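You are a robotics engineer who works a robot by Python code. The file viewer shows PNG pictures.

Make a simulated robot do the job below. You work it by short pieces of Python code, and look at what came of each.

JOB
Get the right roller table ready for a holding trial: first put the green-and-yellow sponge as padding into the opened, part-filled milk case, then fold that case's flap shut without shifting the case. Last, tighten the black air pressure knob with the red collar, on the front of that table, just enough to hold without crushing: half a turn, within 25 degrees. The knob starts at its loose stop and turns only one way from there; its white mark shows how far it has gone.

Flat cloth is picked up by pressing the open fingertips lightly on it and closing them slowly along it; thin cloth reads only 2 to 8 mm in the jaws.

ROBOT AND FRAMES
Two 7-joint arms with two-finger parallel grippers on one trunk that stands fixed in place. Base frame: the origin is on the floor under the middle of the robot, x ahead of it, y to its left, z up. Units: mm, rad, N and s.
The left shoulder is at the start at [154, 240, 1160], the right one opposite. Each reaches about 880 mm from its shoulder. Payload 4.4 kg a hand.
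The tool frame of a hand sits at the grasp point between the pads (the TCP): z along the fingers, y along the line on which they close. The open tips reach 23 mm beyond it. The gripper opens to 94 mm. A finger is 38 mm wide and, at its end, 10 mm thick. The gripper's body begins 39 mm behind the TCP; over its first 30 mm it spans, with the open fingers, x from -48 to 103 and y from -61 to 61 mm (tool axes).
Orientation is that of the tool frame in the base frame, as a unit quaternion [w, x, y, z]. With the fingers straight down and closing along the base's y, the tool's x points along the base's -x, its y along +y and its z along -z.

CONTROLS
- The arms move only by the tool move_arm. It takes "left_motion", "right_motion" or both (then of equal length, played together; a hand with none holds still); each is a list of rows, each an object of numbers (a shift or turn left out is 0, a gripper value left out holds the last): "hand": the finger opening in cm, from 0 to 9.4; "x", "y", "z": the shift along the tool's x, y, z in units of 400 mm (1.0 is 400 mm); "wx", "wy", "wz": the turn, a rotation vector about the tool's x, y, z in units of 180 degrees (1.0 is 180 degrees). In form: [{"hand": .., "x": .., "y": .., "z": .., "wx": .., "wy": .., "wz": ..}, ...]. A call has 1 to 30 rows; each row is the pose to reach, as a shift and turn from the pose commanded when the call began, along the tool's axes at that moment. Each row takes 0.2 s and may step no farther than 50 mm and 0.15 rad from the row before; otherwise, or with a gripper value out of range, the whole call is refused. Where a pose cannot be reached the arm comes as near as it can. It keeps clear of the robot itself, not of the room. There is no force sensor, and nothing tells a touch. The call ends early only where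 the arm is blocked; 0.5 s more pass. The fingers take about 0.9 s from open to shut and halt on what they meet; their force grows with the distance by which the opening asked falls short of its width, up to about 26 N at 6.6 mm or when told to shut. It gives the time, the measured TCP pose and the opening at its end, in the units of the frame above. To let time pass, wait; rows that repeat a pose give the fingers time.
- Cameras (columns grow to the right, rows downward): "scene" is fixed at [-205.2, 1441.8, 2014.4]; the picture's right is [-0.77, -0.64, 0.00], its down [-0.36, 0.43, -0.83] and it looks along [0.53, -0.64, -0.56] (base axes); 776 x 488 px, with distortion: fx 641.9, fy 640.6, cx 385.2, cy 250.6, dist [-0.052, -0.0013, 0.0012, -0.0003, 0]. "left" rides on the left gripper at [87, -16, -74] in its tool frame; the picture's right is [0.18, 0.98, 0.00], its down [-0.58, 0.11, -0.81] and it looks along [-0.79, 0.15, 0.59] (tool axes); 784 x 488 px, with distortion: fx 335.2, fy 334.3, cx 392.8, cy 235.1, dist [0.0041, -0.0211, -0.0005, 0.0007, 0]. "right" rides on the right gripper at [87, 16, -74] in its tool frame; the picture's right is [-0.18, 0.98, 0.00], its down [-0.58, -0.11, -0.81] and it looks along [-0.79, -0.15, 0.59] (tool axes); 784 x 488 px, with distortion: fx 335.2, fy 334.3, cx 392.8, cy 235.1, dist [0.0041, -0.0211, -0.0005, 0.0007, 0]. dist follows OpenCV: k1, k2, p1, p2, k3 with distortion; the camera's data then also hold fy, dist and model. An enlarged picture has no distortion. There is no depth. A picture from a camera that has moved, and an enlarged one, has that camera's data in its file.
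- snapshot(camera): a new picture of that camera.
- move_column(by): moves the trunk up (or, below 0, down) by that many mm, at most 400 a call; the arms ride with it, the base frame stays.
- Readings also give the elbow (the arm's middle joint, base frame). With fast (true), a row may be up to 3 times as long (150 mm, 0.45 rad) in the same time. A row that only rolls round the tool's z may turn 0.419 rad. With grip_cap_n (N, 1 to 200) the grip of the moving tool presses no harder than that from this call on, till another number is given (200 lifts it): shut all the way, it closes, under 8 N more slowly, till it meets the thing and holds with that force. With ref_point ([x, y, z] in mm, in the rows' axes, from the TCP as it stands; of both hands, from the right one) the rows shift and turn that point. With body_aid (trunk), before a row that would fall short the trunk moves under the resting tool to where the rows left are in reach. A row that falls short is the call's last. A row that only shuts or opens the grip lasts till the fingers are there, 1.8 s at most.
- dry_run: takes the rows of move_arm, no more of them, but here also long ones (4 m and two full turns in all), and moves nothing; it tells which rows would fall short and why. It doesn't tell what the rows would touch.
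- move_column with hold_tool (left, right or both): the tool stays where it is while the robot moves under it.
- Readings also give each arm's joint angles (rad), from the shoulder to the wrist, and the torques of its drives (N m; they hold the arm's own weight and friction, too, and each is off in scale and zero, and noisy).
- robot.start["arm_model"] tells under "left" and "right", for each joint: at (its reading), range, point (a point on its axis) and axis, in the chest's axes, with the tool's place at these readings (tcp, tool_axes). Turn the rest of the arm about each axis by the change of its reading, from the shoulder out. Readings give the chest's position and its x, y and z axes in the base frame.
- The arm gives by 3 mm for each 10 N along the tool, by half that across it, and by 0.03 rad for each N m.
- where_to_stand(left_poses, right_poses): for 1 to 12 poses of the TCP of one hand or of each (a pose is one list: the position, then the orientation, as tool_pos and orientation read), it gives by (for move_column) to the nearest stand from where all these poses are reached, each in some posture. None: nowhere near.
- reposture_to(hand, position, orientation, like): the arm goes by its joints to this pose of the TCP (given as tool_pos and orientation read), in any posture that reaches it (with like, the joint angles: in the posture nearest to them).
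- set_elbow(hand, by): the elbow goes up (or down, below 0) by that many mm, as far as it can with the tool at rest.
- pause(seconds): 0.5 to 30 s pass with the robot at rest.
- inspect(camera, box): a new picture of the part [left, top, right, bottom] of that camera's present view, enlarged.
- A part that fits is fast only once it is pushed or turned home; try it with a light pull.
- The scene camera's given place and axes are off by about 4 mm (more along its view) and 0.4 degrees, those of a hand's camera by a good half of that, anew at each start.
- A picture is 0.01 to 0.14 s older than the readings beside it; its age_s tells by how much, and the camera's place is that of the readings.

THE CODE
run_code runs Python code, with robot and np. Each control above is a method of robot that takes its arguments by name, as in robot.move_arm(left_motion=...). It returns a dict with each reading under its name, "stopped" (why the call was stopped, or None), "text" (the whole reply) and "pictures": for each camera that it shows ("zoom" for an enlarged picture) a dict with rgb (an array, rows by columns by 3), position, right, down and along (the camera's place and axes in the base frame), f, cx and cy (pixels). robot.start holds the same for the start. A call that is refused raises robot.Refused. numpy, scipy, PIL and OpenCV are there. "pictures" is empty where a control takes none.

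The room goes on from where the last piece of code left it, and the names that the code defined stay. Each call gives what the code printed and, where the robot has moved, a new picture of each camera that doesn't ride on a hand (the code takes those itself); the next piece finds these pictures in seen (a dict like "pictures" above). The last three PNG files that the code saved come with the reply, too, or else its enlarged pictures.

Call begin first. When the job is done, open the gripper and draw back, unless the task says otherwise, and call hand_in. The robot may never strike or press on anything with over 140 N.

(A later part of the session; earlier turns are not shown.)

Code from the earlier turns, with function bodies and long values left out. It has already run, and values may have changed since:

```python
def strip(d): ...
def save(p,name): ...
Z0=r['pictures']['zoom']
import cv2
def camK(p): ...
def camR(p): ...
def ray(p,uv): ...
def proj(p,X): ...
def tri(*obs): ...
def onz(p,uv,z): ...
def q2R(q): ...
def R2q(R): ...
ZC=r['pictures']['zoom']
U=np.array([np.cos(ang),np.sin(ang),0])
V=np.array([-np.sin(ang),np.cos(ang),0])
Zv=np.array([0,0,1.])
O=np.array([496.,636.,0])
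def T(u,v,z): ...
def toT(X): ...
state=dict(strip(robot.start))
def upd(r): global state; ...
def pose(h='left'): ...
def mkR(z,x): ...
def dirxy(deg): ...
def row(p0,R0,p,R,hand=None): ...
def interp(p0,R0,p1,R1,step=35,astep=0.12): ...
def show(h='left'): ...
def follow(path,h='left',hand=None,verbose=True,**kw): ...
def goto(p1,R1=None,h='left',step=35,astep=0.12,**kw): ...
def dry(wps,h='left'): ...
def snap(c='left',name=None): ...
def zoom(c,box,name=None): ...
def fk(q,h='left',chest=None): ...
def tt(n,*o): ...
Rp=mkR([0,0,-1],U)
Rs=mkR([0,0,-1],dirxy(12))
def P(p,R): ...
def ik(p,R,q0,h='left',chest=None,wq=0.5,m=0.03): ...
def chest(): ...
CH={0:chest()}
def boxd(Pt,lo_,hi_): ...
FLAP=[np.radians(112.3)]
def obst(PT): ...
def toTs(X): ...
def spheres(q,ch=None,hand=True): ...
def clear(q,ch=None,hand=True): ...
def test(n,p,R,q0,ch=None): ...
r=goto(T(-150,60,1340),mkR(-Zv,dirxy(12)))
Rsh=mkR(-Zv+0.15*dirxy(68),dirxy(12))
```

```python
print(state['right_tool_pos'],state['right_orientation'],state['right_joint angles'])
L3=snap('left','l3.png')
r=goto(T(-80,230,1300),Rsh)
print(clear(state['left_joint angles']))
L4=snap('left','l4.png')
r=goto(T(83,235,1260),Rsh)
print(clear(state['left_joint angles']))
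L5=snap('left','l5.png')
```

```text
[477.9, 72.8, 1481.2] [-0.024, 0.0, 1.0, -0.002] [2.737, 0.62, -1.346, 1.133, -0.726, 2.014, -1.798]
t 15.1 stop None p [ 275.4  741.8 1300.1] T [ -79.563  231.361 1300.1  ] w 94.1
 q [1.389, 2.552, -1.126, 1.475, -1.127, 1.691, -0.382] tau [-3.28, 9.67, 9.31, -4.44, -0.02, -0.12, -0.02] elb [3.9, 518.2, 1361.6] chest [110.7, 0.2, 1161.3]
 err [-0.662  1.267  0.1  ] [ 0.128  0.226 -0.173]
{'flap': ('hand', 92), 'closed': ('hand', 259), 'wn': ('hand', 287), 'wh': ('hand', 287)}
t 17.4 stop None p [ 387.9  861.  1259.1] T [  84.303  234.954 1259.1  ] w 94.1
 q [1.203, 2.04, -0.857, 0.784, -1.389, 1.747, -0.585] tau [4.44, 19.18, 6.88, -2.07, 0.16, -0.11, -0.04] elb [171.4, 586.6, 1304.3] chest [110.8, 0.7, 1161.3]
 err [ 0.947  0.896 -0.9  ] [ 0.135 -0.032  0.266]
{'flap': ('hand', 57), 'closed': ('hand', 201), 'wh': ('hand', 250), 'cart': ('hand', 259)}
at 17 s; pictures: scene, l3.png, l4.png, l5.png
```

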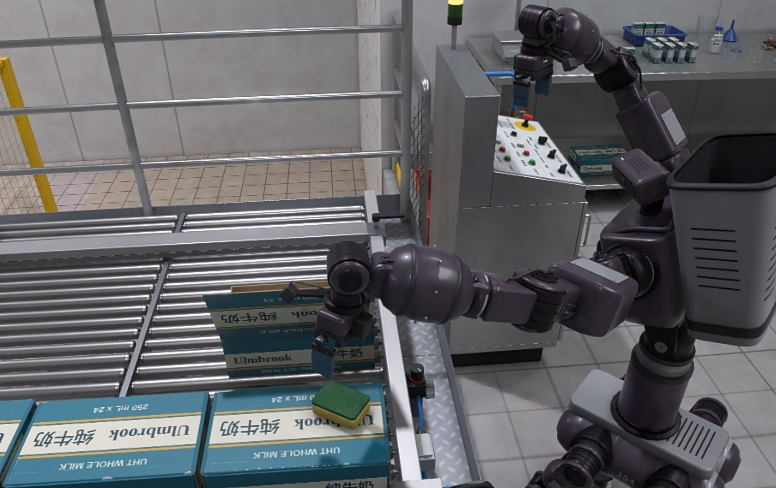

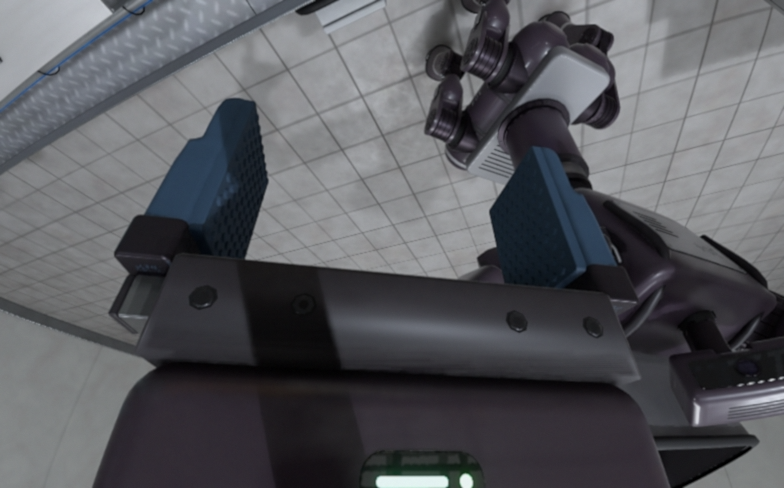

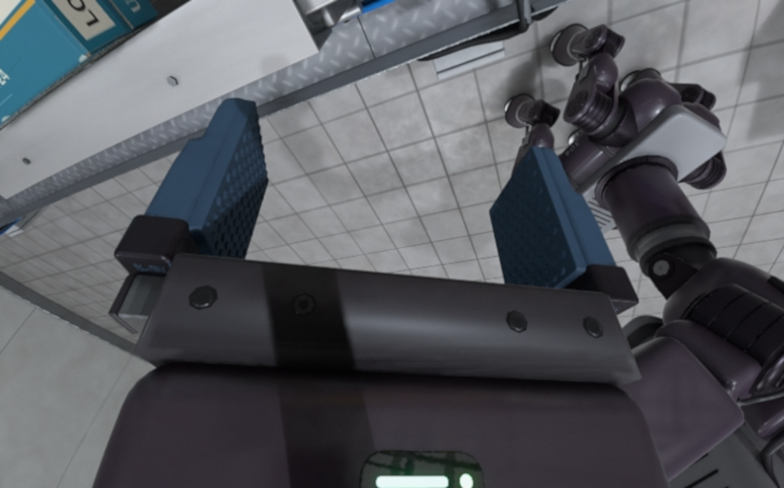

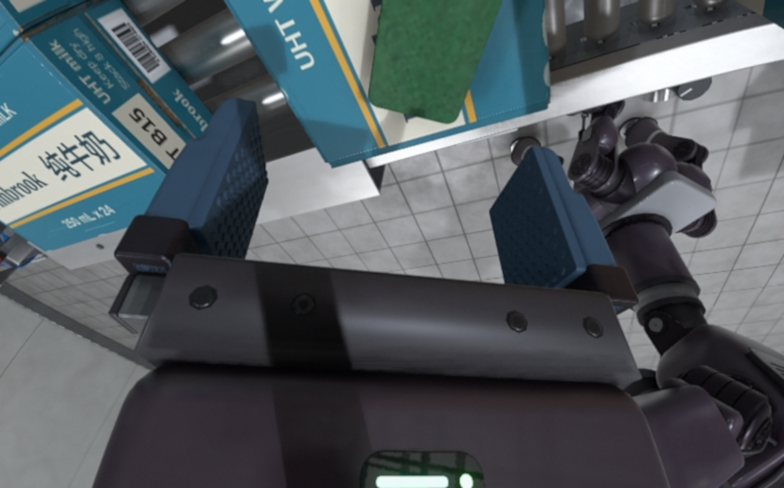

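```python
r=goto([395,852,1185],Rs,step=25)
print(clear(state['left_joint angles']))
L6=snap('left','l6.png')
ZS=zoom('scene',[270,290,430,450],'zs.png')
for uv in [(369,101),(456,126)]: print(onz(L5,uv,1116))
```

```text
t 18.6 stop None p [ 396.1  852.7 1185.7] T [  84.151  223.288 1185.7  ] w 94.1
 q [1.14, 2.025, -1.061, 0.822, -1.145, 1.686, -0.579] tau [4.66, 20.54, 6.66, -3.69, 0.26, -0.01, -0.02] elb [174.7, 591.6, 1296.1] chest [110.3, 0.2, 1161.4]
 err [1.1 0.7 0.7] [ 0.126 -0.102 -0.066]
{'flap': ('hand', 41), 'closed': ('hand', 141), 'wh': ('hand', 186), 'cart': ('hand', 196)}
[ 350.286  878.991 1116.   ]
[ 360.539  815.555 1116.   ]
at 19 s; pictures: scene, l6.png, zs.png
```

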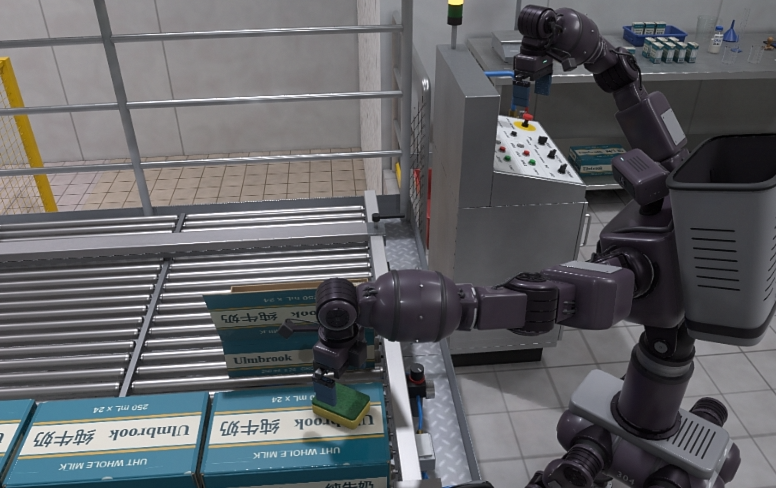

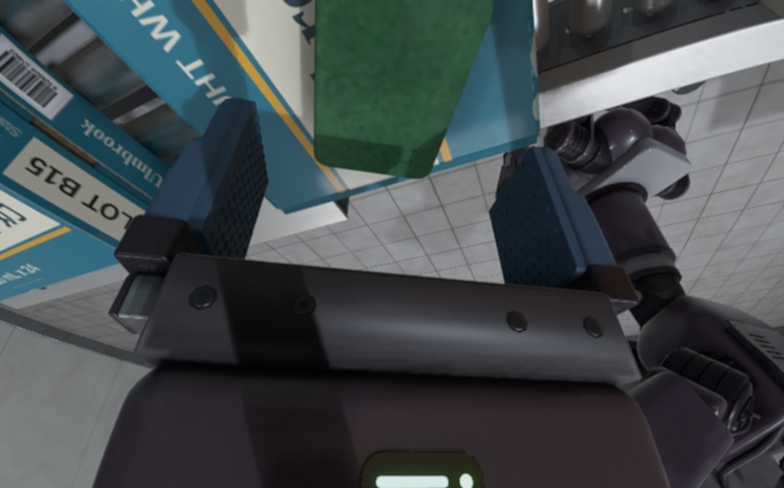

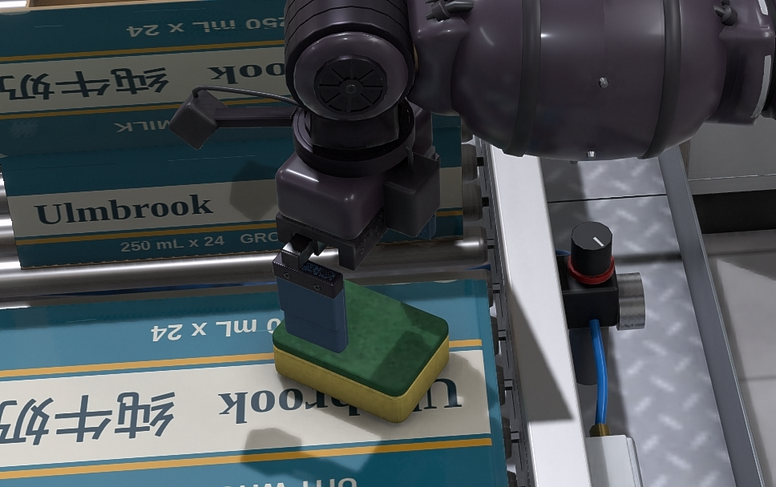

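```python
p,R=pose()
a=tri((L5,(369,101)),(L6,(314,166)),(Z0,(440,341)));b=tri((L5,(456,126)),(L6,(430,180)),(Z0,(476,290)));print(a,b)
for uv in [(314,150),(315,10),(436,160),(490,20),(330,167),(410,178)]:
    X=onz(L6,uv,1116);print(uv,X,R.T@(X-p))
print(toT(onz(L6,(283,213),1083)),toT(onz(L6,(538,143),1083)))
```

```text
(array([ 343.949,  876.995, 1113.571]), [4.9, 2.6, 3.5]) (array([ 357.193,  812.215, 1113.463]), [3.0, 1.2, 1.9])
(314, 150) [ 354.02  880.21 1116.  ] [-35.635 -35.493  69.685]
(315, 10) [ 420.168  893.872 1116.   ] [ 31.908 -35.181  69.833]
(436, 160) [ 372.809  816.539 1116.   ] [-30.418  30.688  69.579]
(490, 20) [ 442.558  830.825 1116.   ] [40.778 31.133 69.734]
(330, 167) [ 345.493  869.355 1116.   ] [-46.223 -26.636  69.646]
(410, 178) [ 354.988  824.059 1116.   ] [-46.299  19.645  69.564]
[   8.477  351.103 1083.   ] [   1.497  155.63  1083.   ]
at 19 s; pictures: none, as the robot has not moved
```

```python
p,R=pose()
tgt=p+R@np.array([0,-2,0]);tgt[2]=1113
r=goto(tgt,Rs,step=15)
print(clear(state['left_joint angles']))
L7=snap('left','l7.png')
r=upd(robot.move_arm(left_motion=[dict(hand=0)]*3,grip_cap_n=10));show()
L8=snap('left','l8.png')
ZS=zoom('scene',[270,320,430,450],'zs.png')
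```

```text
t 20.1 stop None p [ 394.6  854.5 1112. ] T [  84.379  225.62  1112.   ] w 94.1
 q [1.061, 2.039, -1.246, 0.942, -0.965, 1.47, -0.578] tau [4.33, 20.99, 6.76, -5.68, 0.23, 0.14, -0.1] elb [168.2, 592.1, 1294.7] chest [110.2, 0.3, 1161.4]
 err [-1.086 -0.157 -1.   ] [-0.138  0.216  0.06 ]
{'flap': ('hand', 57), 'closed': ('hand', 67), 'wh': ('hand', 137), 'rail': ('hand', 147)}
t 23.6 stop None p [ 394.6  854.7 1112. ] T [  84.522  225.76  1112.   ] w 52.4
 q [1.061, 2.039, -1.246, 0.942, -0.965, 1.47, -0.578] tau [4.77, 21.92, 7.07, -5.43, 0.15, 0.08, -0.07] elb [168.2, 592.1, 1294.7] chest [110.4, 0.5, 1161.4]
at 24 s; pictures: scene, l7.png, l8.png, zs.png
```

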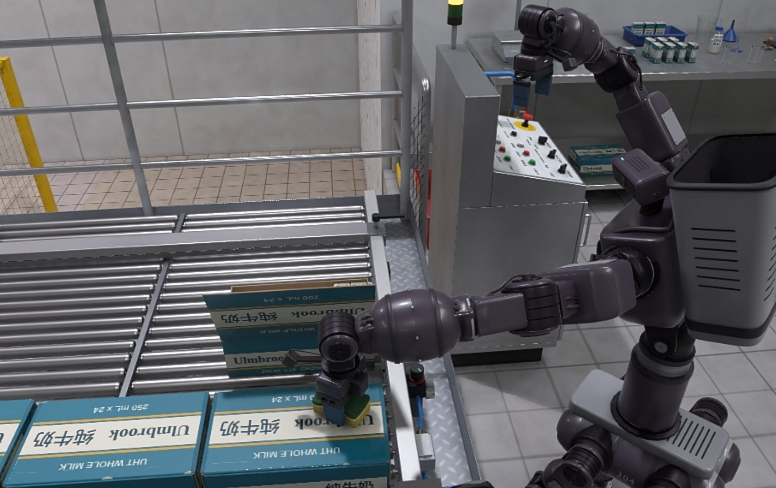

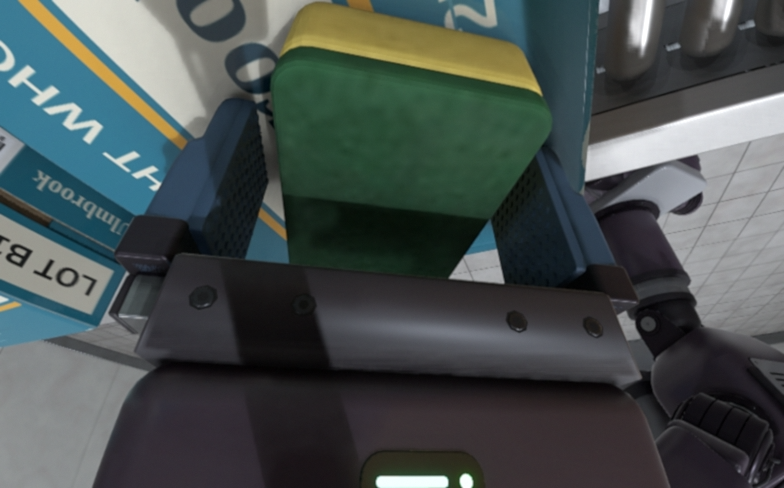

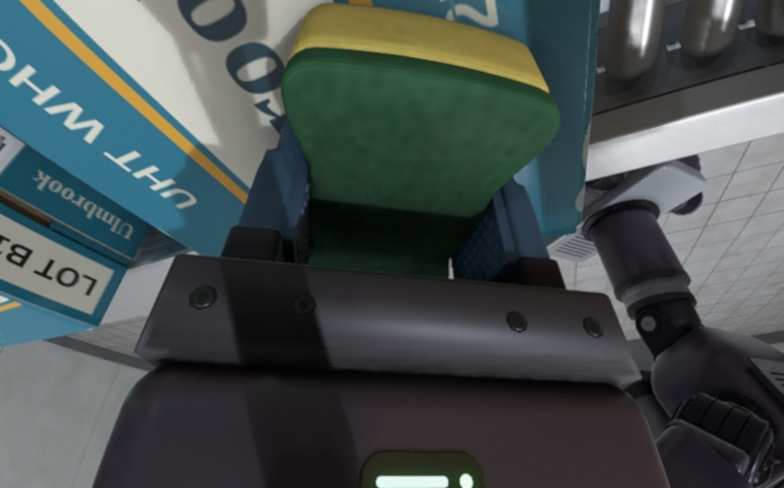

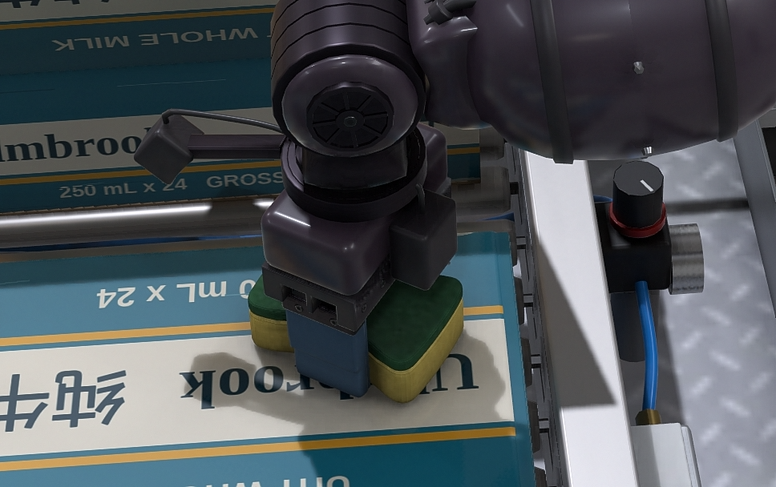

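```python
r=goto(T(80,230,1180),Rs,step=20)
r=goto(T(-100,230,1290),Rsh)
print(clear(state['left_joint angles']))
L9=snap('left','l.png')
Rp15=mkR(-Zv+0.15*U,U)
dry([(T(-160,100,1340),Rs),(T(-150,-100,1340),Rp),(T(0,-110,1300),Rp15),(T(165,-110,1200),Rp15),(T(165,-105,990),Rp15)])
```

```text
t 25.1 stop None p [ 387.8  853.2 1181.4] T [  78.679  229.549 1181.4  ] w 49.1
 q [1.194, 2.04, -1.147, 0.855, -1.127, 1.663, -0.578] tau [4.15, 18.99, 6.99, -3.95, 0.26, -0.01, -0.06] elb [168.5, 590.0, 1296.2] chest [109.9, 0.9, 1161.1]
 err [-0.606 -1.257  1.4  ] [-0.114 -0.012  0.06 ]
t 27.0 stop None p [ 262.2  726.8 1288.4] T [ -99.511  230.227 1288.4  ] w 49.1
 q [1.635, 2.562, -1.175, 1.58, -1.255, 1.799, -0.3] tau [-4.41, 3.37, 9.54, -3.77, 0.14, 0.08, -0.1] elb [-20.8, 533.4, 1321.4] chest [111.1, 1.1, 1160.0]
 err [ 0.181  0.507 -1.6  ] [ 0.174 -0.229 -0.203]
{'flap': ('hand', 94), 'closed': ('hand', 251), 'wh': ('hand', 280), 'wn': ('hand', 281)}
left hand would fall short: row 4 (row 4: joint 2 at its end (1 is at the shoulder); short by 5.0 mm and 0.0 rad; another posture of the arm reaches the last pose; with body_aid the robot looks for a place from which the rows are in reach)
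at 27 s; pictures: scene, l.png
```

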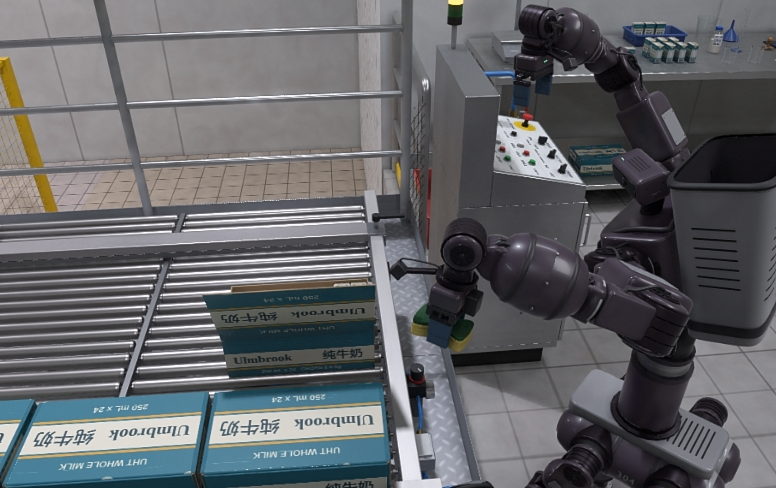

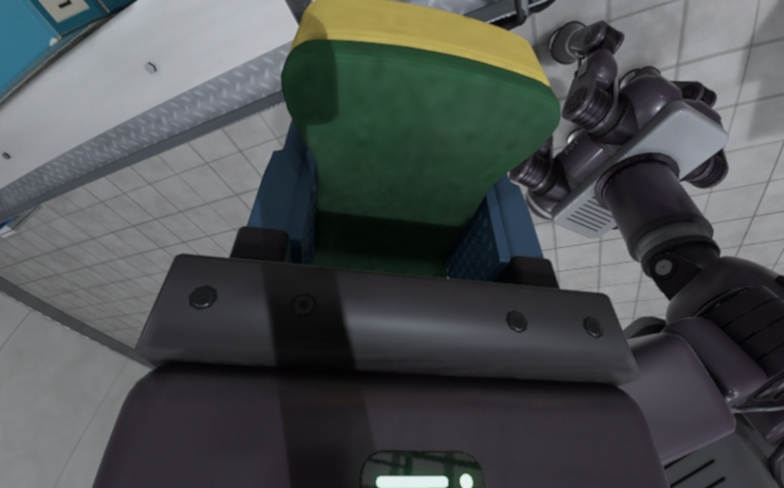

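```python
r=goto(T(-160,100,1330),Rs)
r=goto(T(-130,-110,1290),Rp15)
print(clear(state['left_joint angles']))
r=upd(robot.move_column(by=-50,hold_tool='left'));print(r['text'])
print(clear(state['left_joint angles']))
dry([(T(0,-110,1260),Rp15),(T(165,-110,1200),Rp15),(T(165,-105,990),Rp15)])
L9=snap('left','l.png')
```

```text
t 28.5 stop None p [ 311.1  592.9 1332. ] T [-160.516  101.391 1332.   ] w 49.1
 q [1.548, 2.496, -0.881, 1.765, -0.981, 1.981, 0.11] tau [-1.67, 4.74, 7.96, -4.88, 0.23, -0.02, -0.1] elb [4.2, 533.9, 1336.2] chest [110.7, 0.1, 1159.8]
 err [-1.353  0.609  2.   ] [ 0.024 -0.228  0.174]
t 30.4 stop None p [ 482.9  465.2 1291.6] T [-130.812 -110.6   1291.6  ] w 49.1
 q [0.932, 2.115, -0.169, 1.868, -1.08, 1.784, 1.204] tau [7.54, 15.45, 8.24, -5.01, -0.02, -0.03, -0.1] elb [159.7, 564.6, 1339.8] chest [110.7, 0.2, 1159.6]
 err [-0.143 -1.     1.6  ] [-0.284  0.215 -0.243]
{'flap': ('hand', 150), 'wn': ('hand', 264), 'wl': ('hand', 266), 'wh': ('hand', 268)}
time_s: 32.0
left_tool_pos: [482.4, 465.5, 1289.2]
left_orientation: [-0.027, 0.921, 0.383, 0.065]
left_gripper_width: 49.1
left_joint angles: [1.225, 2.3, -0.276, 1.841, -0.962, 1.826, 1.126]
left_joint torques: [4.59, 12.85, 8.14, -6.18, 0.1, 0.15, -0.06]
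left_elbow: [158.2, 546.3, 1321.2]
right_tool_pos: [479.9, 72.6, 1430.8]
right_orientation: [-0.024, 0.0, 1.0, -0.001]
right_gripper_width: 94.2
right_joint angles: [2.904, 0.663, -1.307, 1.243, -0.702, 2.004, -1.67]
right_joint torques: [16.5, 5.13, 7.16, -6.81, 0.24, 0.38, -0.33]
right_elbow: [427.9, -229.3, 1429.4]
trunk travel left (down, up): [-117.0, 271.0]
chest position: [149.7, 0.8, 1111.7]
chest axes: [[0.8876, 0.0, -0.4606], [0.0, 1.0, 0.0], [0.4606, 0.0, 0.8876]]
{'flap': ('hand', 148), 'wn': ('hand', 262), 'wl': ('hand', 263), 'wh': ('hand', 266)}
every row is in reach
at 32 s; pictures: scene, l.png
```

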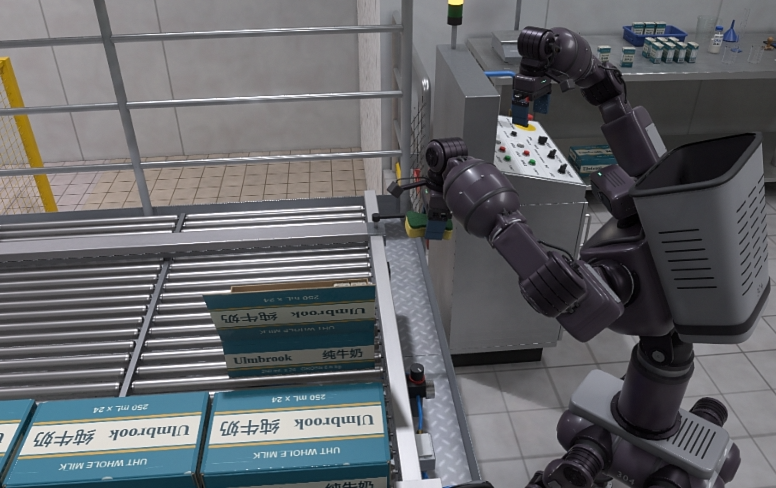

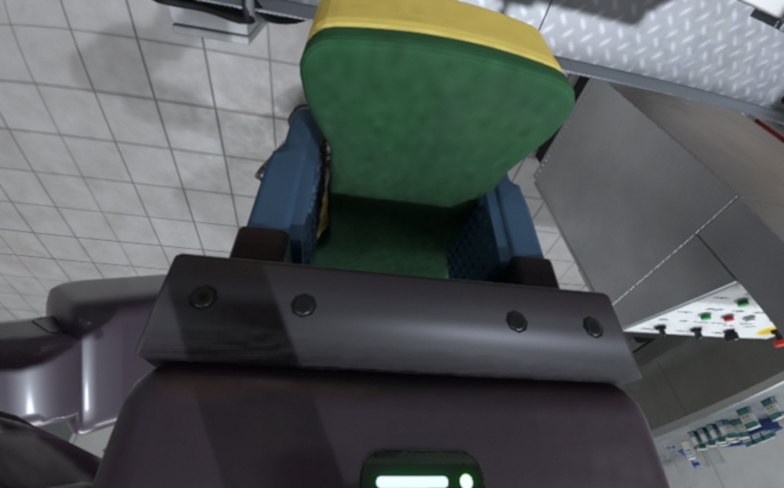

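```python
p0,R0=pose()
path=interp(p0,R0,T(20,-112,1245),Rp15,40)+interp(T(20,-112,1245),Rp15,T(170,-110,1180),Rp15,35)
r=follow(path)
print(clear(state['left_joint angles']))
L10=snap('left','l.png')
```

```text
t 34.7 stop None p [ 692.3  679.  1181.5] T [ 168.45  -109.578 1181.5  ] w 49.1
 q [-0.38, 2.409, 0.374, 0.66, -0.742, 1.511, 0.34] tau [14.53, 10.57, 4.2, -7.16, 0.13, -0.14, -0.06] elb [375.0, 493.0, 1290.6] chest [151.4, 0.0, 1110.0]
 err [-1.389 -0.808  1.5  ] [-0.014 -0.177  0.006]
{'flap': ('fore', 77), 'wl': ('hand', 134), 'cart': ('hand', 139), 'wh': ('hand', 139)}
at 35 s; pictures: scene, l.png
```

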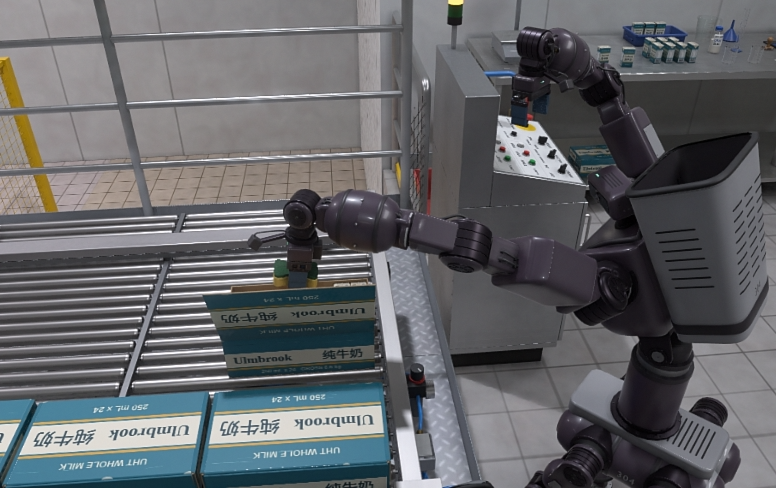

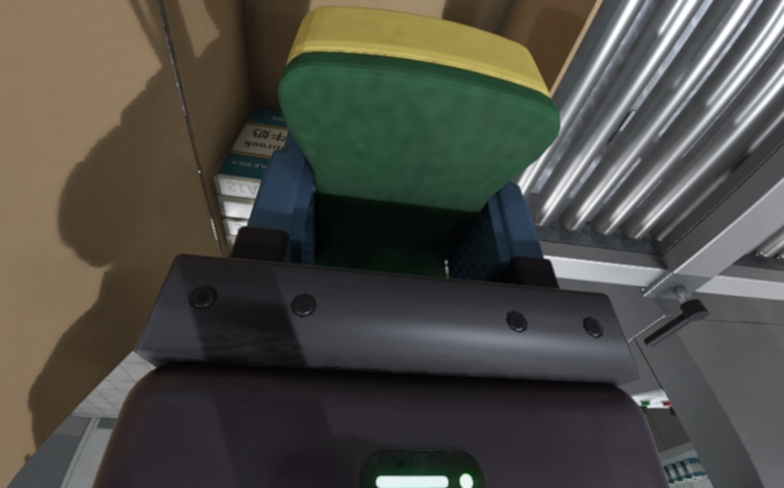

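```python
Rp10=mkR(-Zv+0.10*U,U)
r=goto(T(170,-104,1075),Rp10,step=20)
print(clear(state['left_joint angles']))
L11=snap('left','l.png')
test('pl',T(170,-104,993),Rp10,np.array(state['left_joint angles']))
ZS=zoom('scene',[190,215,440,385],'zs.png')
```

```text
t 36.5 stop None p [ 688.9  684.5 1074.1] T [ 169.979 -103.295 1074.1  ] w 49.1
 q [-0.49, 2.349, 0.365, 0.834, -0.703, 1.319, 0.377] tau [14.84, 8.8, 4.72, -7.93, 0.02, 0.02, -0.03] elb [370.2, 512.1, 1266.3] chest [151.6, -0.1, 1109.9]
 err [-0.517  0.479 -0.9  ] [-0.041 -0.273  0.067]
{'wl': ('hand', 40), 'flap': ('fore', 42), 'cart': ('hand', 44), 'wh': ('hand', 47)}
pl [-0.644  2.347  0.39   0.913 -0.657  1.148  0.384] 0.0 0.0 elb [-166.   -0. 1242.] {'flap': ('fore', 23), 'cart': ('hand', 25), 'wl': ('hand', 29), 'wh': ('hand', 39)}
at 36 s; pictures: scene, l.png, zs.png
```

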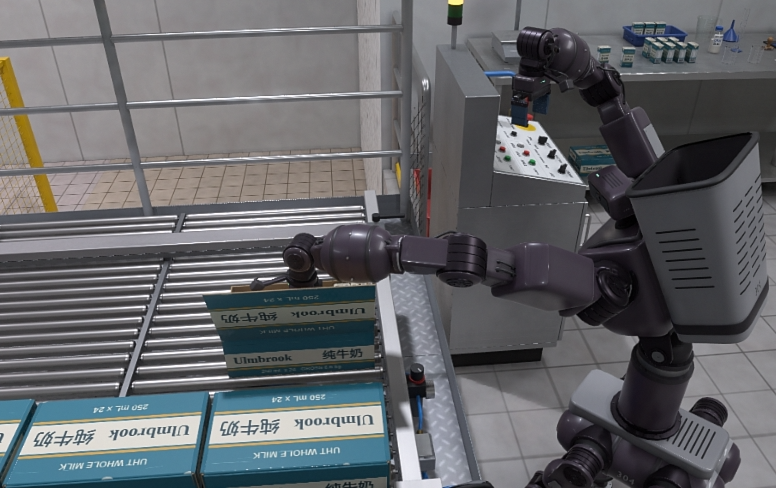

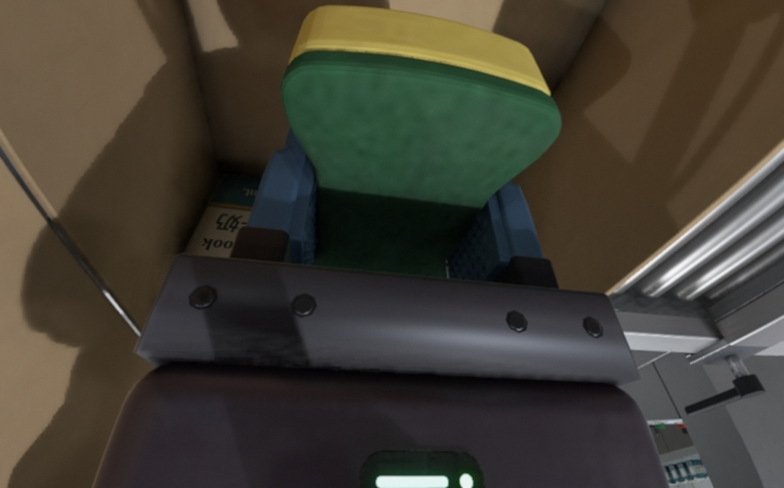

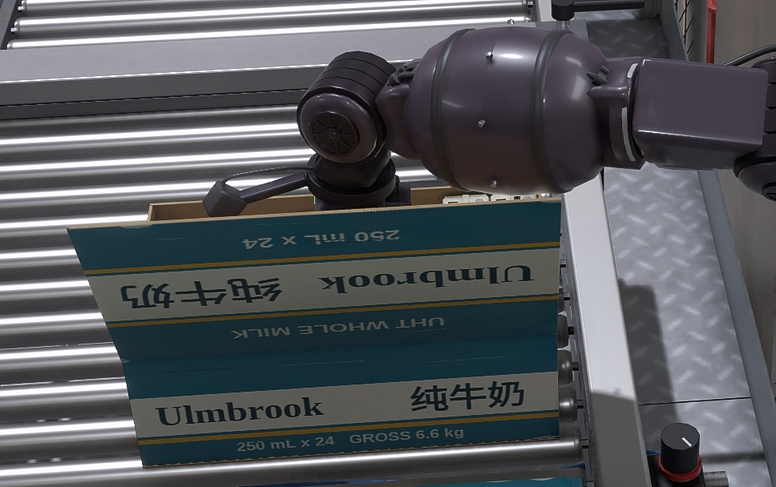

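```python
r=goto(T(168,-104,1020),Rp10,step=15)
print(clear(state['left_joint angles']))
r=goto(T(166,-104,996),Rp10,step=10)
print(clear(state['left_joint angles']))
L12=snap('left','l.png')
ZS=zoom('scene',[190,215,440,385],'zs.png')
```

```text
t 37.7 stop None p [ 688.6  684.  1019.9] T [ 169.412 -103.433 1019.9  ] w 49.1
 q [-0.578, 2.347, 0.367, 0.899, -0.677, 1.21, 0.389] tau [15.13, 6.06, 4.62, -7.8, 0.09, 0.05, -0.08] elb [375.1, 517.1, 1250.9] chest [151.7, 0.1, 1109.9]
 err [ 0.588  1.404 -0.1  ] [0.161 0.431 0.099]
{'cart': ('hand', 26), 'wl': ('hand', 29), 'flap': ('fore', 30), 'wh': ('hand', 39)}
t 38.8 stop None p [687.5 680.1 998.4] T [ 165.863 -105.388  998.4  ] w 49.0
 q [-0.592, 2.327, 0.389, 0.942, -0.698, 1.164, 0.41] tau [12.85, 6.33, 4.63, -6.11, 0.31, 0.05, -0.09] elb [374.8, 519.6, 1245.2] chest [152.5, 0.4, 1107.2]
 err [ 0.892 -1.072  2.4  ] [-0.215  0.156 -0.074]
{'flap': ('fore', 21), 'cart': ('hand', 22), 'wl': ('hand', 28), 'wh': ('hand', 40)}
at 39 s; pictures: scene, l.png, zs.png
```

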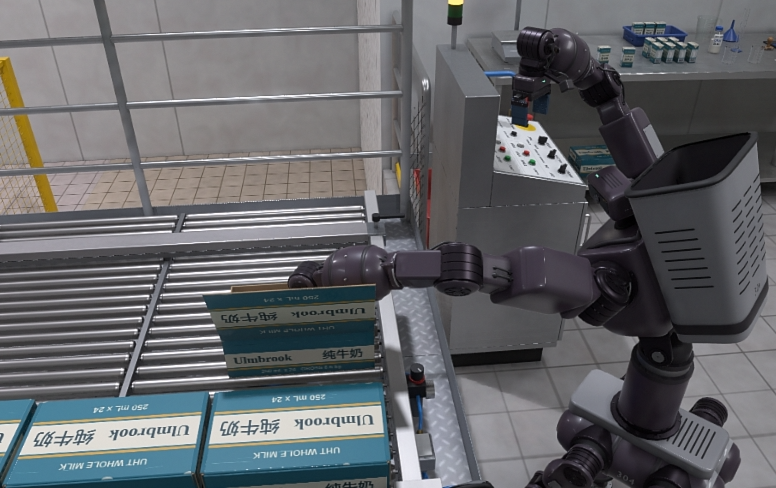

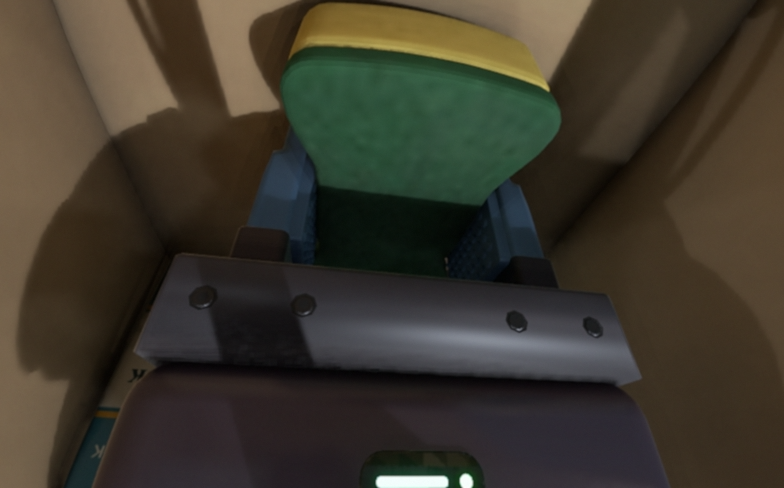

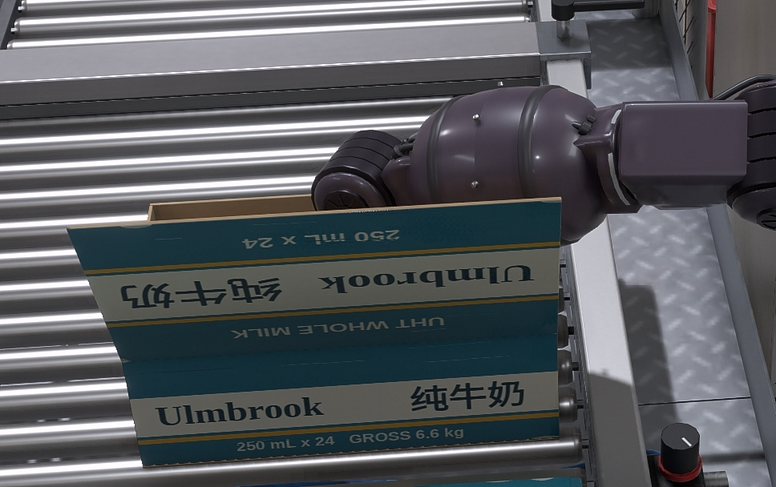

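```python
p,R=pose()
r=goto(p-4*Zv,R)
r=upd(robot.move_arm(left_motion=[dict(hand=8.8)]*3));show()
L13=snap('left','l13.png')
r=goto(T(168,-104,1080),Rp10,step=15)
print(clear(state['left_joint angles']))
L14=snap('left','l14.png')
```

```text
t 39.5 stop None p [688.  679.6 998.2] T [ 165.858 -106.095  998.2  ] w 49.0
 q [-0.604, 2.332, 0.393, 0.935, -0.691, 1.166, 0.407] tau [9.09, 4.51, 2.65, -2.57, 0.36, 0.47, -0.01] elb [375.7, 520.6, 1243.6] chest [152.0, -0.1, 1107.4]
 err [ 0.5 -0.5  3.8] [0. 0. 0.]
t 40.9 stop None p [686.9 678.6 999. ] T [ 164.373 -106.014  999.   ] w 87.3
 q [-0.586, 2.327, 0.386, 0.949, -0.702, 1.157, 0.415] tau [10.05, 4.09, 2.65, -4.2, 0.16, -0.18, -0.06] elb [371.6, 522.2, 1242.5] chest [152.7, -0.5, 1108.2]
t 42.8 stop None p [ 689.3  685.5 1074.2] T [ 170.971 -102.878 1074.2  ] w 88.2
 q [-0.461, 2.339, 0.358, 0.852, -0.721, 1.325, 0.384] tau [14.84, 9.01, 4.74, -7.22, 0.02, 0.08, -0.05] elb [369.1, 512.8, 1264.3] chest [153.2, 0.5, 1107.8]
 err [ 1.288  2.904 -5.8  ] [-0.018 -0.016 -0.029]
{'flap': ('fore', 40), 'wl': ('hand', 40), 'cart': ('hand', 42), 'wh': ('hand', 46)}
at 43 s; pictures: scene, l13.png, l14.png
```

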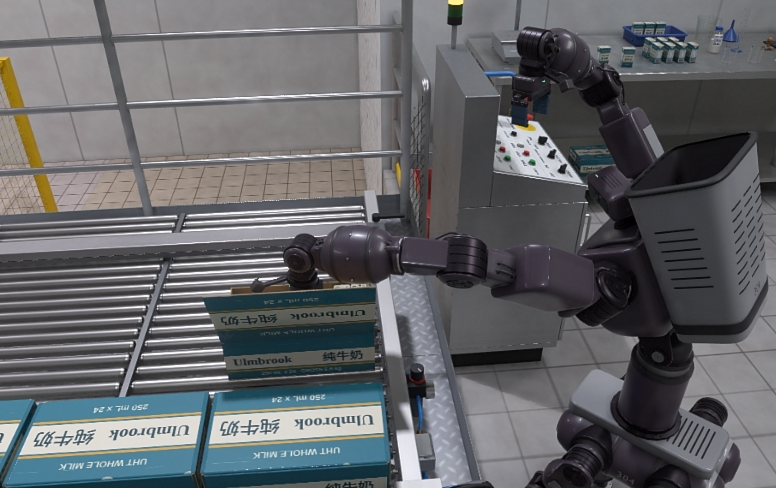

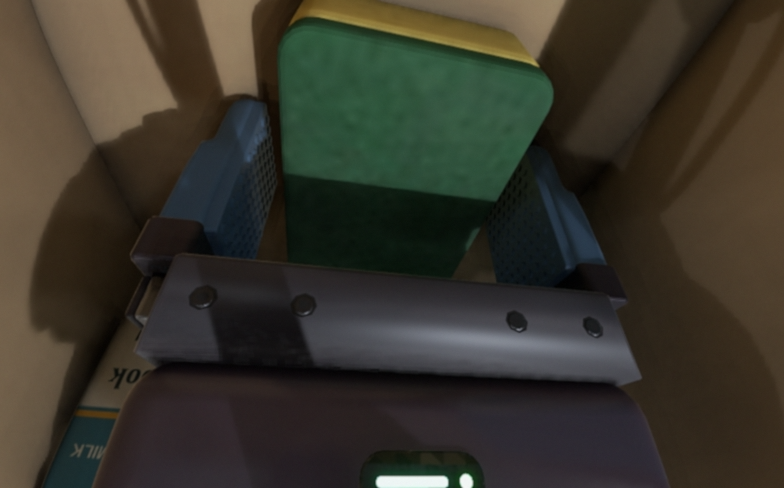

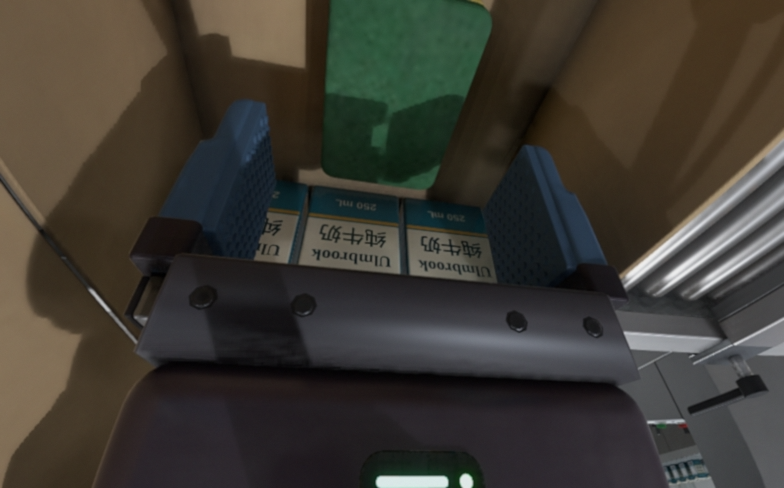

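```python
r=goto(T(165,-108,1190),Rp15,step=25)
r=goto(T(-90,-120,1300),Rp15)
print(clear(state['left_joint angles']))
ZC2=zoom('scene',[190,265,400,397],'zc2.png')
save(ZC,'zc1.png')
```

```text
t 44.4 stop None p [ 687.7  676.5 1188.9] T [ 163.44  -108.058 1188.9  ] w 88.2
 q [-0.323, 2.409, 0.332, 0.674, -0.735, 1.529, 0.339] tau [14.0, 11.2, 4.34, -7.54, 0.13, 0.05, -0.09] elb [373.6, 495.0, 1292.1] chest [153.1, 0.4, 1107.9]
 err [-1.054 -1.152 -1.1  ] [-0.058 -0.072  0.01 ]
t 46.7 stop None p [ 519.7  487.9 1299.8] T [ -88.81  -120.864 1299.8  ] w 88.2
 q [1.014, 2.271, -0.106, 1.677, -1.011, 1.843, 1.051] tau [5.57, 15.65, 8.24, -5.8, 0.08, 0.12, -0.11] elb [189.9, 543.7, 1326.5] chest [151.3, 0.2, 1111.1]
 err [ 1.451  0.241 -0.2  ] [ 0.116  0.125 -0.077]
{'flap': ('hand', 160), 'wn': ('hand', 270), 'wl': ('hand', 270), 'cart': ('hand', 275)}
at 47 s; pictures: scene, zc2.png, zc1.png
```

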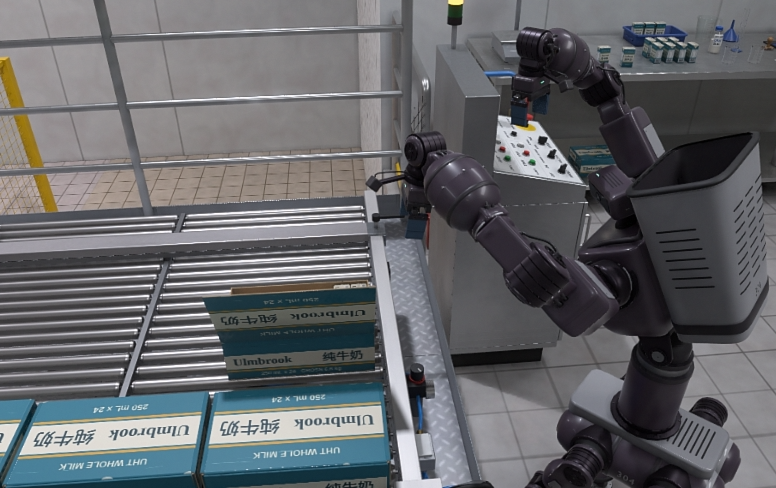

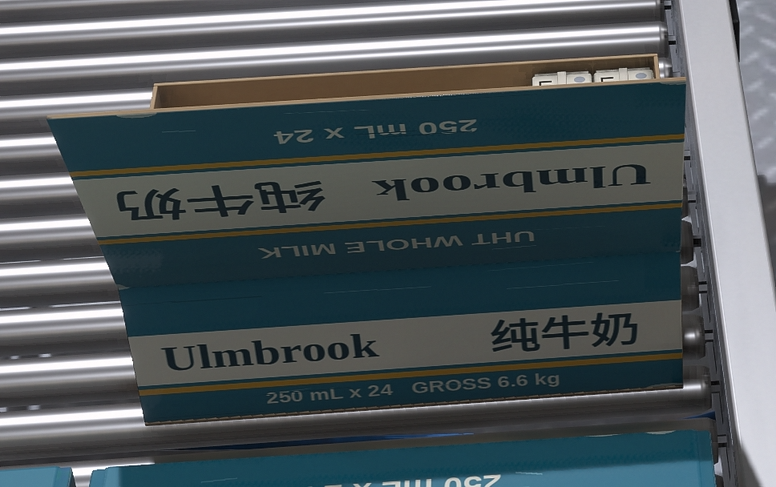

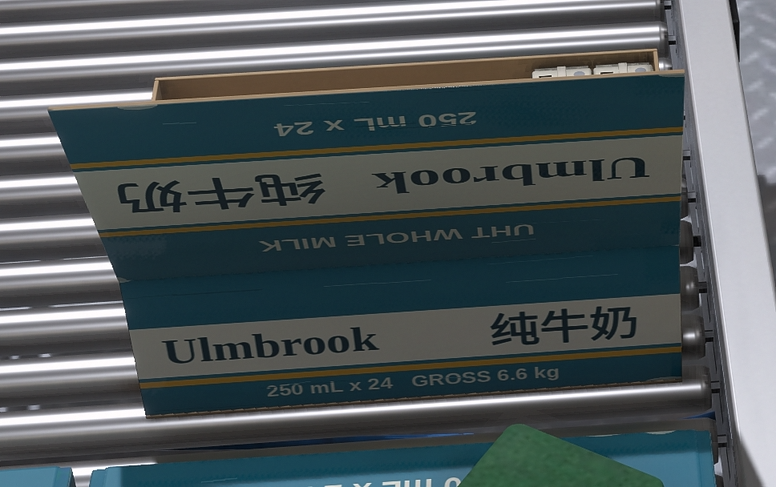

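```python
for a,b in [((657,49),(657,55)),((154,78),(153,85)),((118,281),(118,288))]:
    print(toT(onz(ZC2,b,1082))-toT(onz(ZC,a,1082)))
print(toT(onz(ZC2,(685,77),1268)),toT(onz(ZC2,(46,116),1268)),toT(onz(ZC,(684,71),1268)))
r=upd(robot.move_column(by=50,hold_tool='left'));show()
Rf=mkR(-Zv*np.cos(0.35)+U*np.sin(0.35),U)
r=upd(robot.move_arm(left_motion=[dict(hand=0)],grip_cap_n=20))
dry([(T(-130,-60,1340),Rf),(T(-130,140,1340),Rf),(T(70,140,1330),Rf),(T(70,140,1272),Rf),(T(70,15,1272),Rf),(T(70,-100,1225),Rf),(T(70,-150,1110),Rf)])
```

```text
[0.5   6.698 0.   ]
[-0.123  7.615  0.   ]
[-0.695  6.147  0.   ]
[   4.438   81.456 1268.   ] [ 334.123   82.711 1268.   ] [   4.521   76.186 1268.   ]
t 48.7 stop None p [ 521.5  487.8 1298.7] T [ -87.617 -122.216 1298.7  ] w 88.2
 q [0.557, 2.232, 0.038, 1.689, -1.025, 1.674, 1.052] tau [8.74, 17.11, 8.3, -6.25, -0.01, 0.13, -0.05] elb [174.5, 540.0, 1381.8] chest [114.0, -0.5, 1159.4]
every row is in reach
at 52 s; pictures: scene
```

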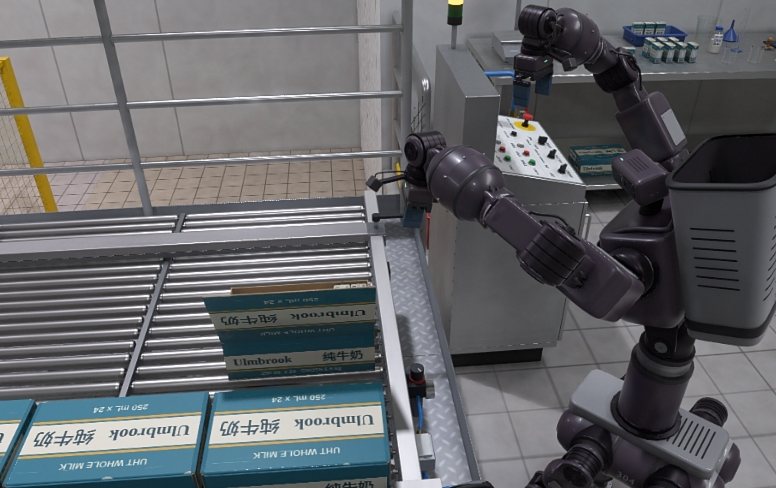

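```python
Rl=mkR(-Zv*np.cos(0.6)+U*np.sin(0.6),U)
dry([(T(190,-100,1320),Rl)])
r=goto(T(190,-100,1320),Rl)
print(clear(state['left_joint angles']))
L15=snap('left','l.png')
```

```text
every row is in reach
t 54.7 stop None p [ 701.9  702.3 1318. ] T [ 191.781 -100.053 1318.   ] w 0.1
 q [-0.588, 2.513, 0.443, 0.531, -0.848, 1.211, 0.342] tau [17.29, 7.67, 3.2, -7.6, -0.09, -0.36, -0.09] elb [347.6, 468.8, 1354.6] chest [112.0, 0.3, 1158.5]
 err [ 1.288  1.23  -2.   ] [ 0.005 -0.054  0.041]
{'flap': ('hand', 126), 'wl': ('hand', 244), 'wh': ('hand', 244), 'cart': ('hand', 249)}
at 55 s; pictures: scene, l.png
```

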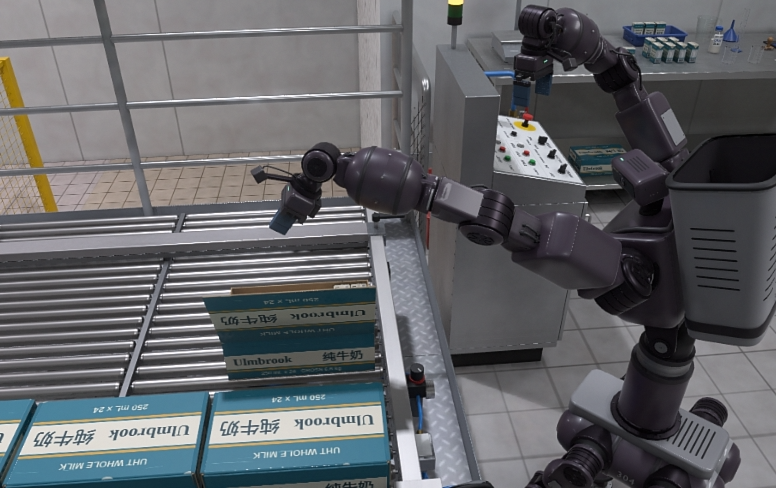

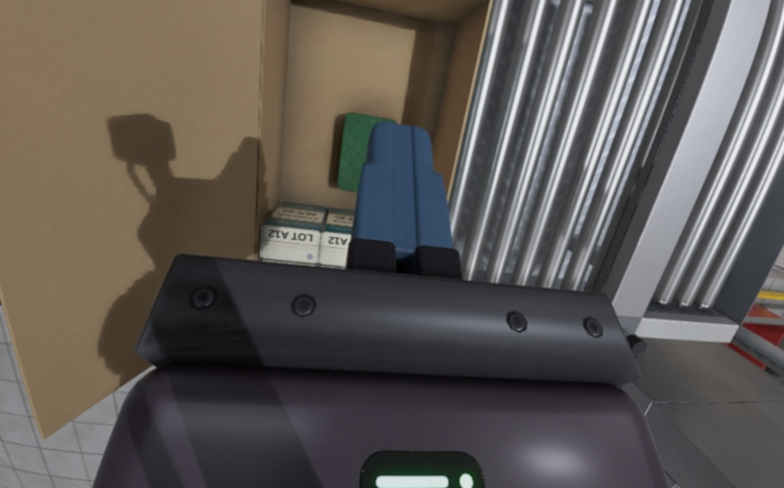

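```python
r=goto(T(40,-60,1350),Rf)
r=goto(T(40,130,1340),Rf)
print(clear(state['left_joint angles']))
r=goto(T(70,125,1272),Rf,step=20)
print(clear(state['left_joint angles']))
L16=snap('left','l.png')
ZS=zoom('scene',[190,215,440,385],'zs.png')
```

```text
t 57.2 stop None p [ 561.5  622.5 1354.7] T [  36.379  -56.117 1354.7  ] w 0.1
 q [0.281, 2.222, 0.232, 1.239, -1.229, 1.628, 0.688] tau [9.01, 20.16, 8.05, -4.52, -0.04, -0.24, -0.03] elb [203.3, 536.2, 1379.0] chest [111.1, 0.1, 1158.8]
 err [-5.308  0.148  4.7  ] [ 0.088 -0.264 -0.004]
t 60.3 stop None p [ 436.   754.3 1338.5] T [  42.103  125.786 1338.5  ] w 0.1
 q [-0.309, 1.787, 1.354, 1.155, -1.834, 2.0, 0.37] tau [4.06, 18.79, 6.91, 1.06, 0.08, -0.32, -0.03] elb [161.7, 603.5, 1258.5] chest [111.2, 0.1, 1159.0]
 err [ 4.477 -1.461 -1.5  ] [ 0.028  0.222 -0.102]
{'flap': ('hand', 91), 'closed': ('fore', 238), 'rail': ('up', 250), 'wn': ('hand', 284)}
t 61.6 stop None p [ 454.5  774.3 1270.9] T [  69.334  126.657 1270.9  ] w 0.1
 q [-0.344, 1.726, 1.21, 1.197, -1.77, 1.831, 0.394] tau [4.95, 19.08, 8.57, 0.81, 0.02, -0.25, -0.05] elb [152.4, 608.7, 1238.3] chest [111.1, 0.2, 1159.0]
 err [-1.647  0.689 -1.1  ] [ 0.132  0.266 -0.084]
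{'flap': ('hand', 24), 'closed': ('fore', 203), 'wh': ('hand', 219), 'wn': ('hand', 220)}
at 62 s; pictures: scene, l.png, zs.png
```

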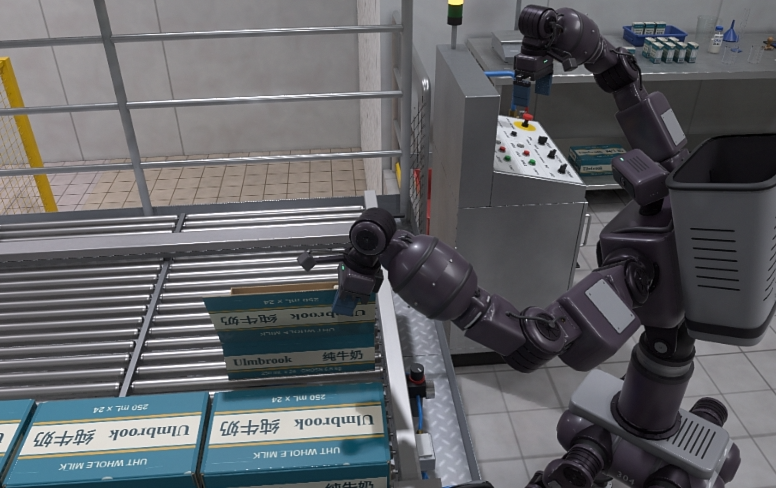

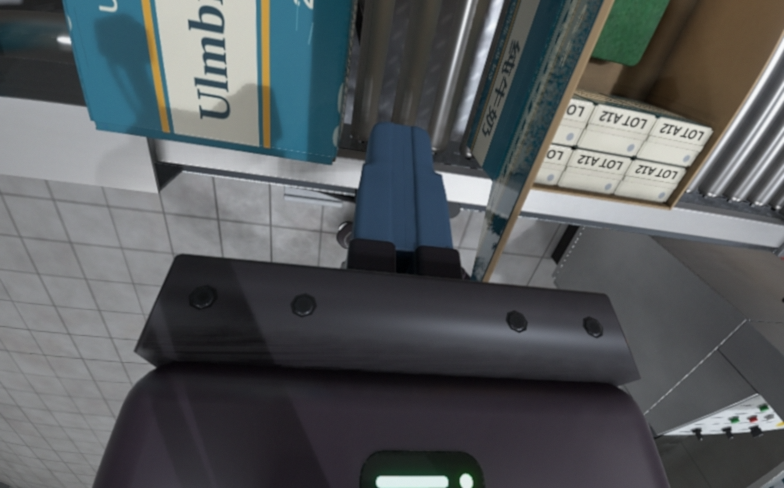

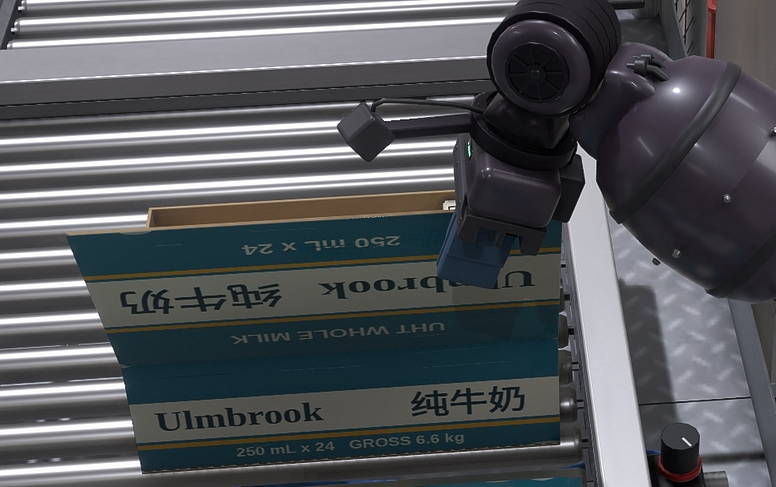

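```python
r=upd(robot.set_elbow(hand='left',by=110));show()
r=goto(T(70,105,1272),Rf,step=10)
r=goto(T(70,65,1272),Rf,step=5)
ZC3=zoom('scene',[190,265,400,397],'zc3.png')
L17=snap('left','l.png')
def caseshift(Za,Zb=None,box=(170,310,640,400)):
    Zb=Zb or ZC
    g=lambda Z:cv2.cvtColor(np.asarray(Z['rgb']).astype(np.uint8),cv2.COLOR_RGB2GRAY).astype(np.float32)
    A,B=g(Za),g(Zb);out=[]
    for (x0,y0,x1,y1) in [(160,330,380,375),(485,305,645,350)]:
        res=cv2.matchTemplate(A[y0-30:y1+30,x0-30:x1+30],B[y0:y1,x0:x1],cv2.TM_CCOEFF_NORMED)
        _,mx,_,loc=cv2.minMaxLoc(res);c=np.array([(x0+x1)/2,(y0+y1)/2]);d=np.array(loc)-30
        out.append((d,round(mx,2),(toT(onz(Za,c+d,1015))-toT(onz(Zb,c,1015))).round(1)))
    return out
print(caseshift(ZC2),caseshift(ZC3))
```

```text
t 64.0 stop None p [ 455.7  773.8 1272.2] T [  69.82   125.451 1272.2  ] w 0.1
 q [-1.11, 1.744, 1.751, 1.192, -1.592, 1.67, 0.412] tau [4.02, 1.35, 8.65, -1.05, 0.05, -0.33, -0.04] elb [131.6, 601.3, 1280.2] chest [109.2, -0.3, 1161.3]
t 65.0 stop None p [ 470.1  759.4 1272. ] T [  69.678  105.087 1272.   ] w 0.1
 q [-1.07, 1.761, 1.742, 1.211, -1.597, 1.686, 0.454] tau [4.37, 1.37, 9.25, -1.42, 0.03, -0.25, -0.1] elb [142.4, 598.5, 1278.6] chest [112.7, 0.8, 1158.0]
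 err [-0.288 -0.168  0.   ] [-0.215 -0.124 -0.068]
t 67.3 stop None p [ 500.1  732.6 1270.7] T [  71.661   64.909 1270.7  ] w 0.1
 q [-0.801, 1.817, 1.497, 1.239, -1.618, 1.712, 0.534] tau [6.34, 7.83, 9.56, -0.84, -0.13, -0.12, -0.05] elb [161.0, 599.7, 1272.2] chest [111.0, -0.5, 1161.2]
 err [ 1.231  1.118 -1.3  ] [-0.226 -0.151  0.079]
[(array([0, 7]), 0.97, array([-0.4,  6.1,  0. ])), (array([1, 6]), 0.95, array([-0.4,  5.4,  0. ]))] [(array([0, 7]), 0.97, array([-0.4,  6.1,  0. ])), (array([1, 6]), 0.95, array([-0.4,  5.4,  0. ]))]
at 67 s; pictures: scene, zc3.png, l.png
```

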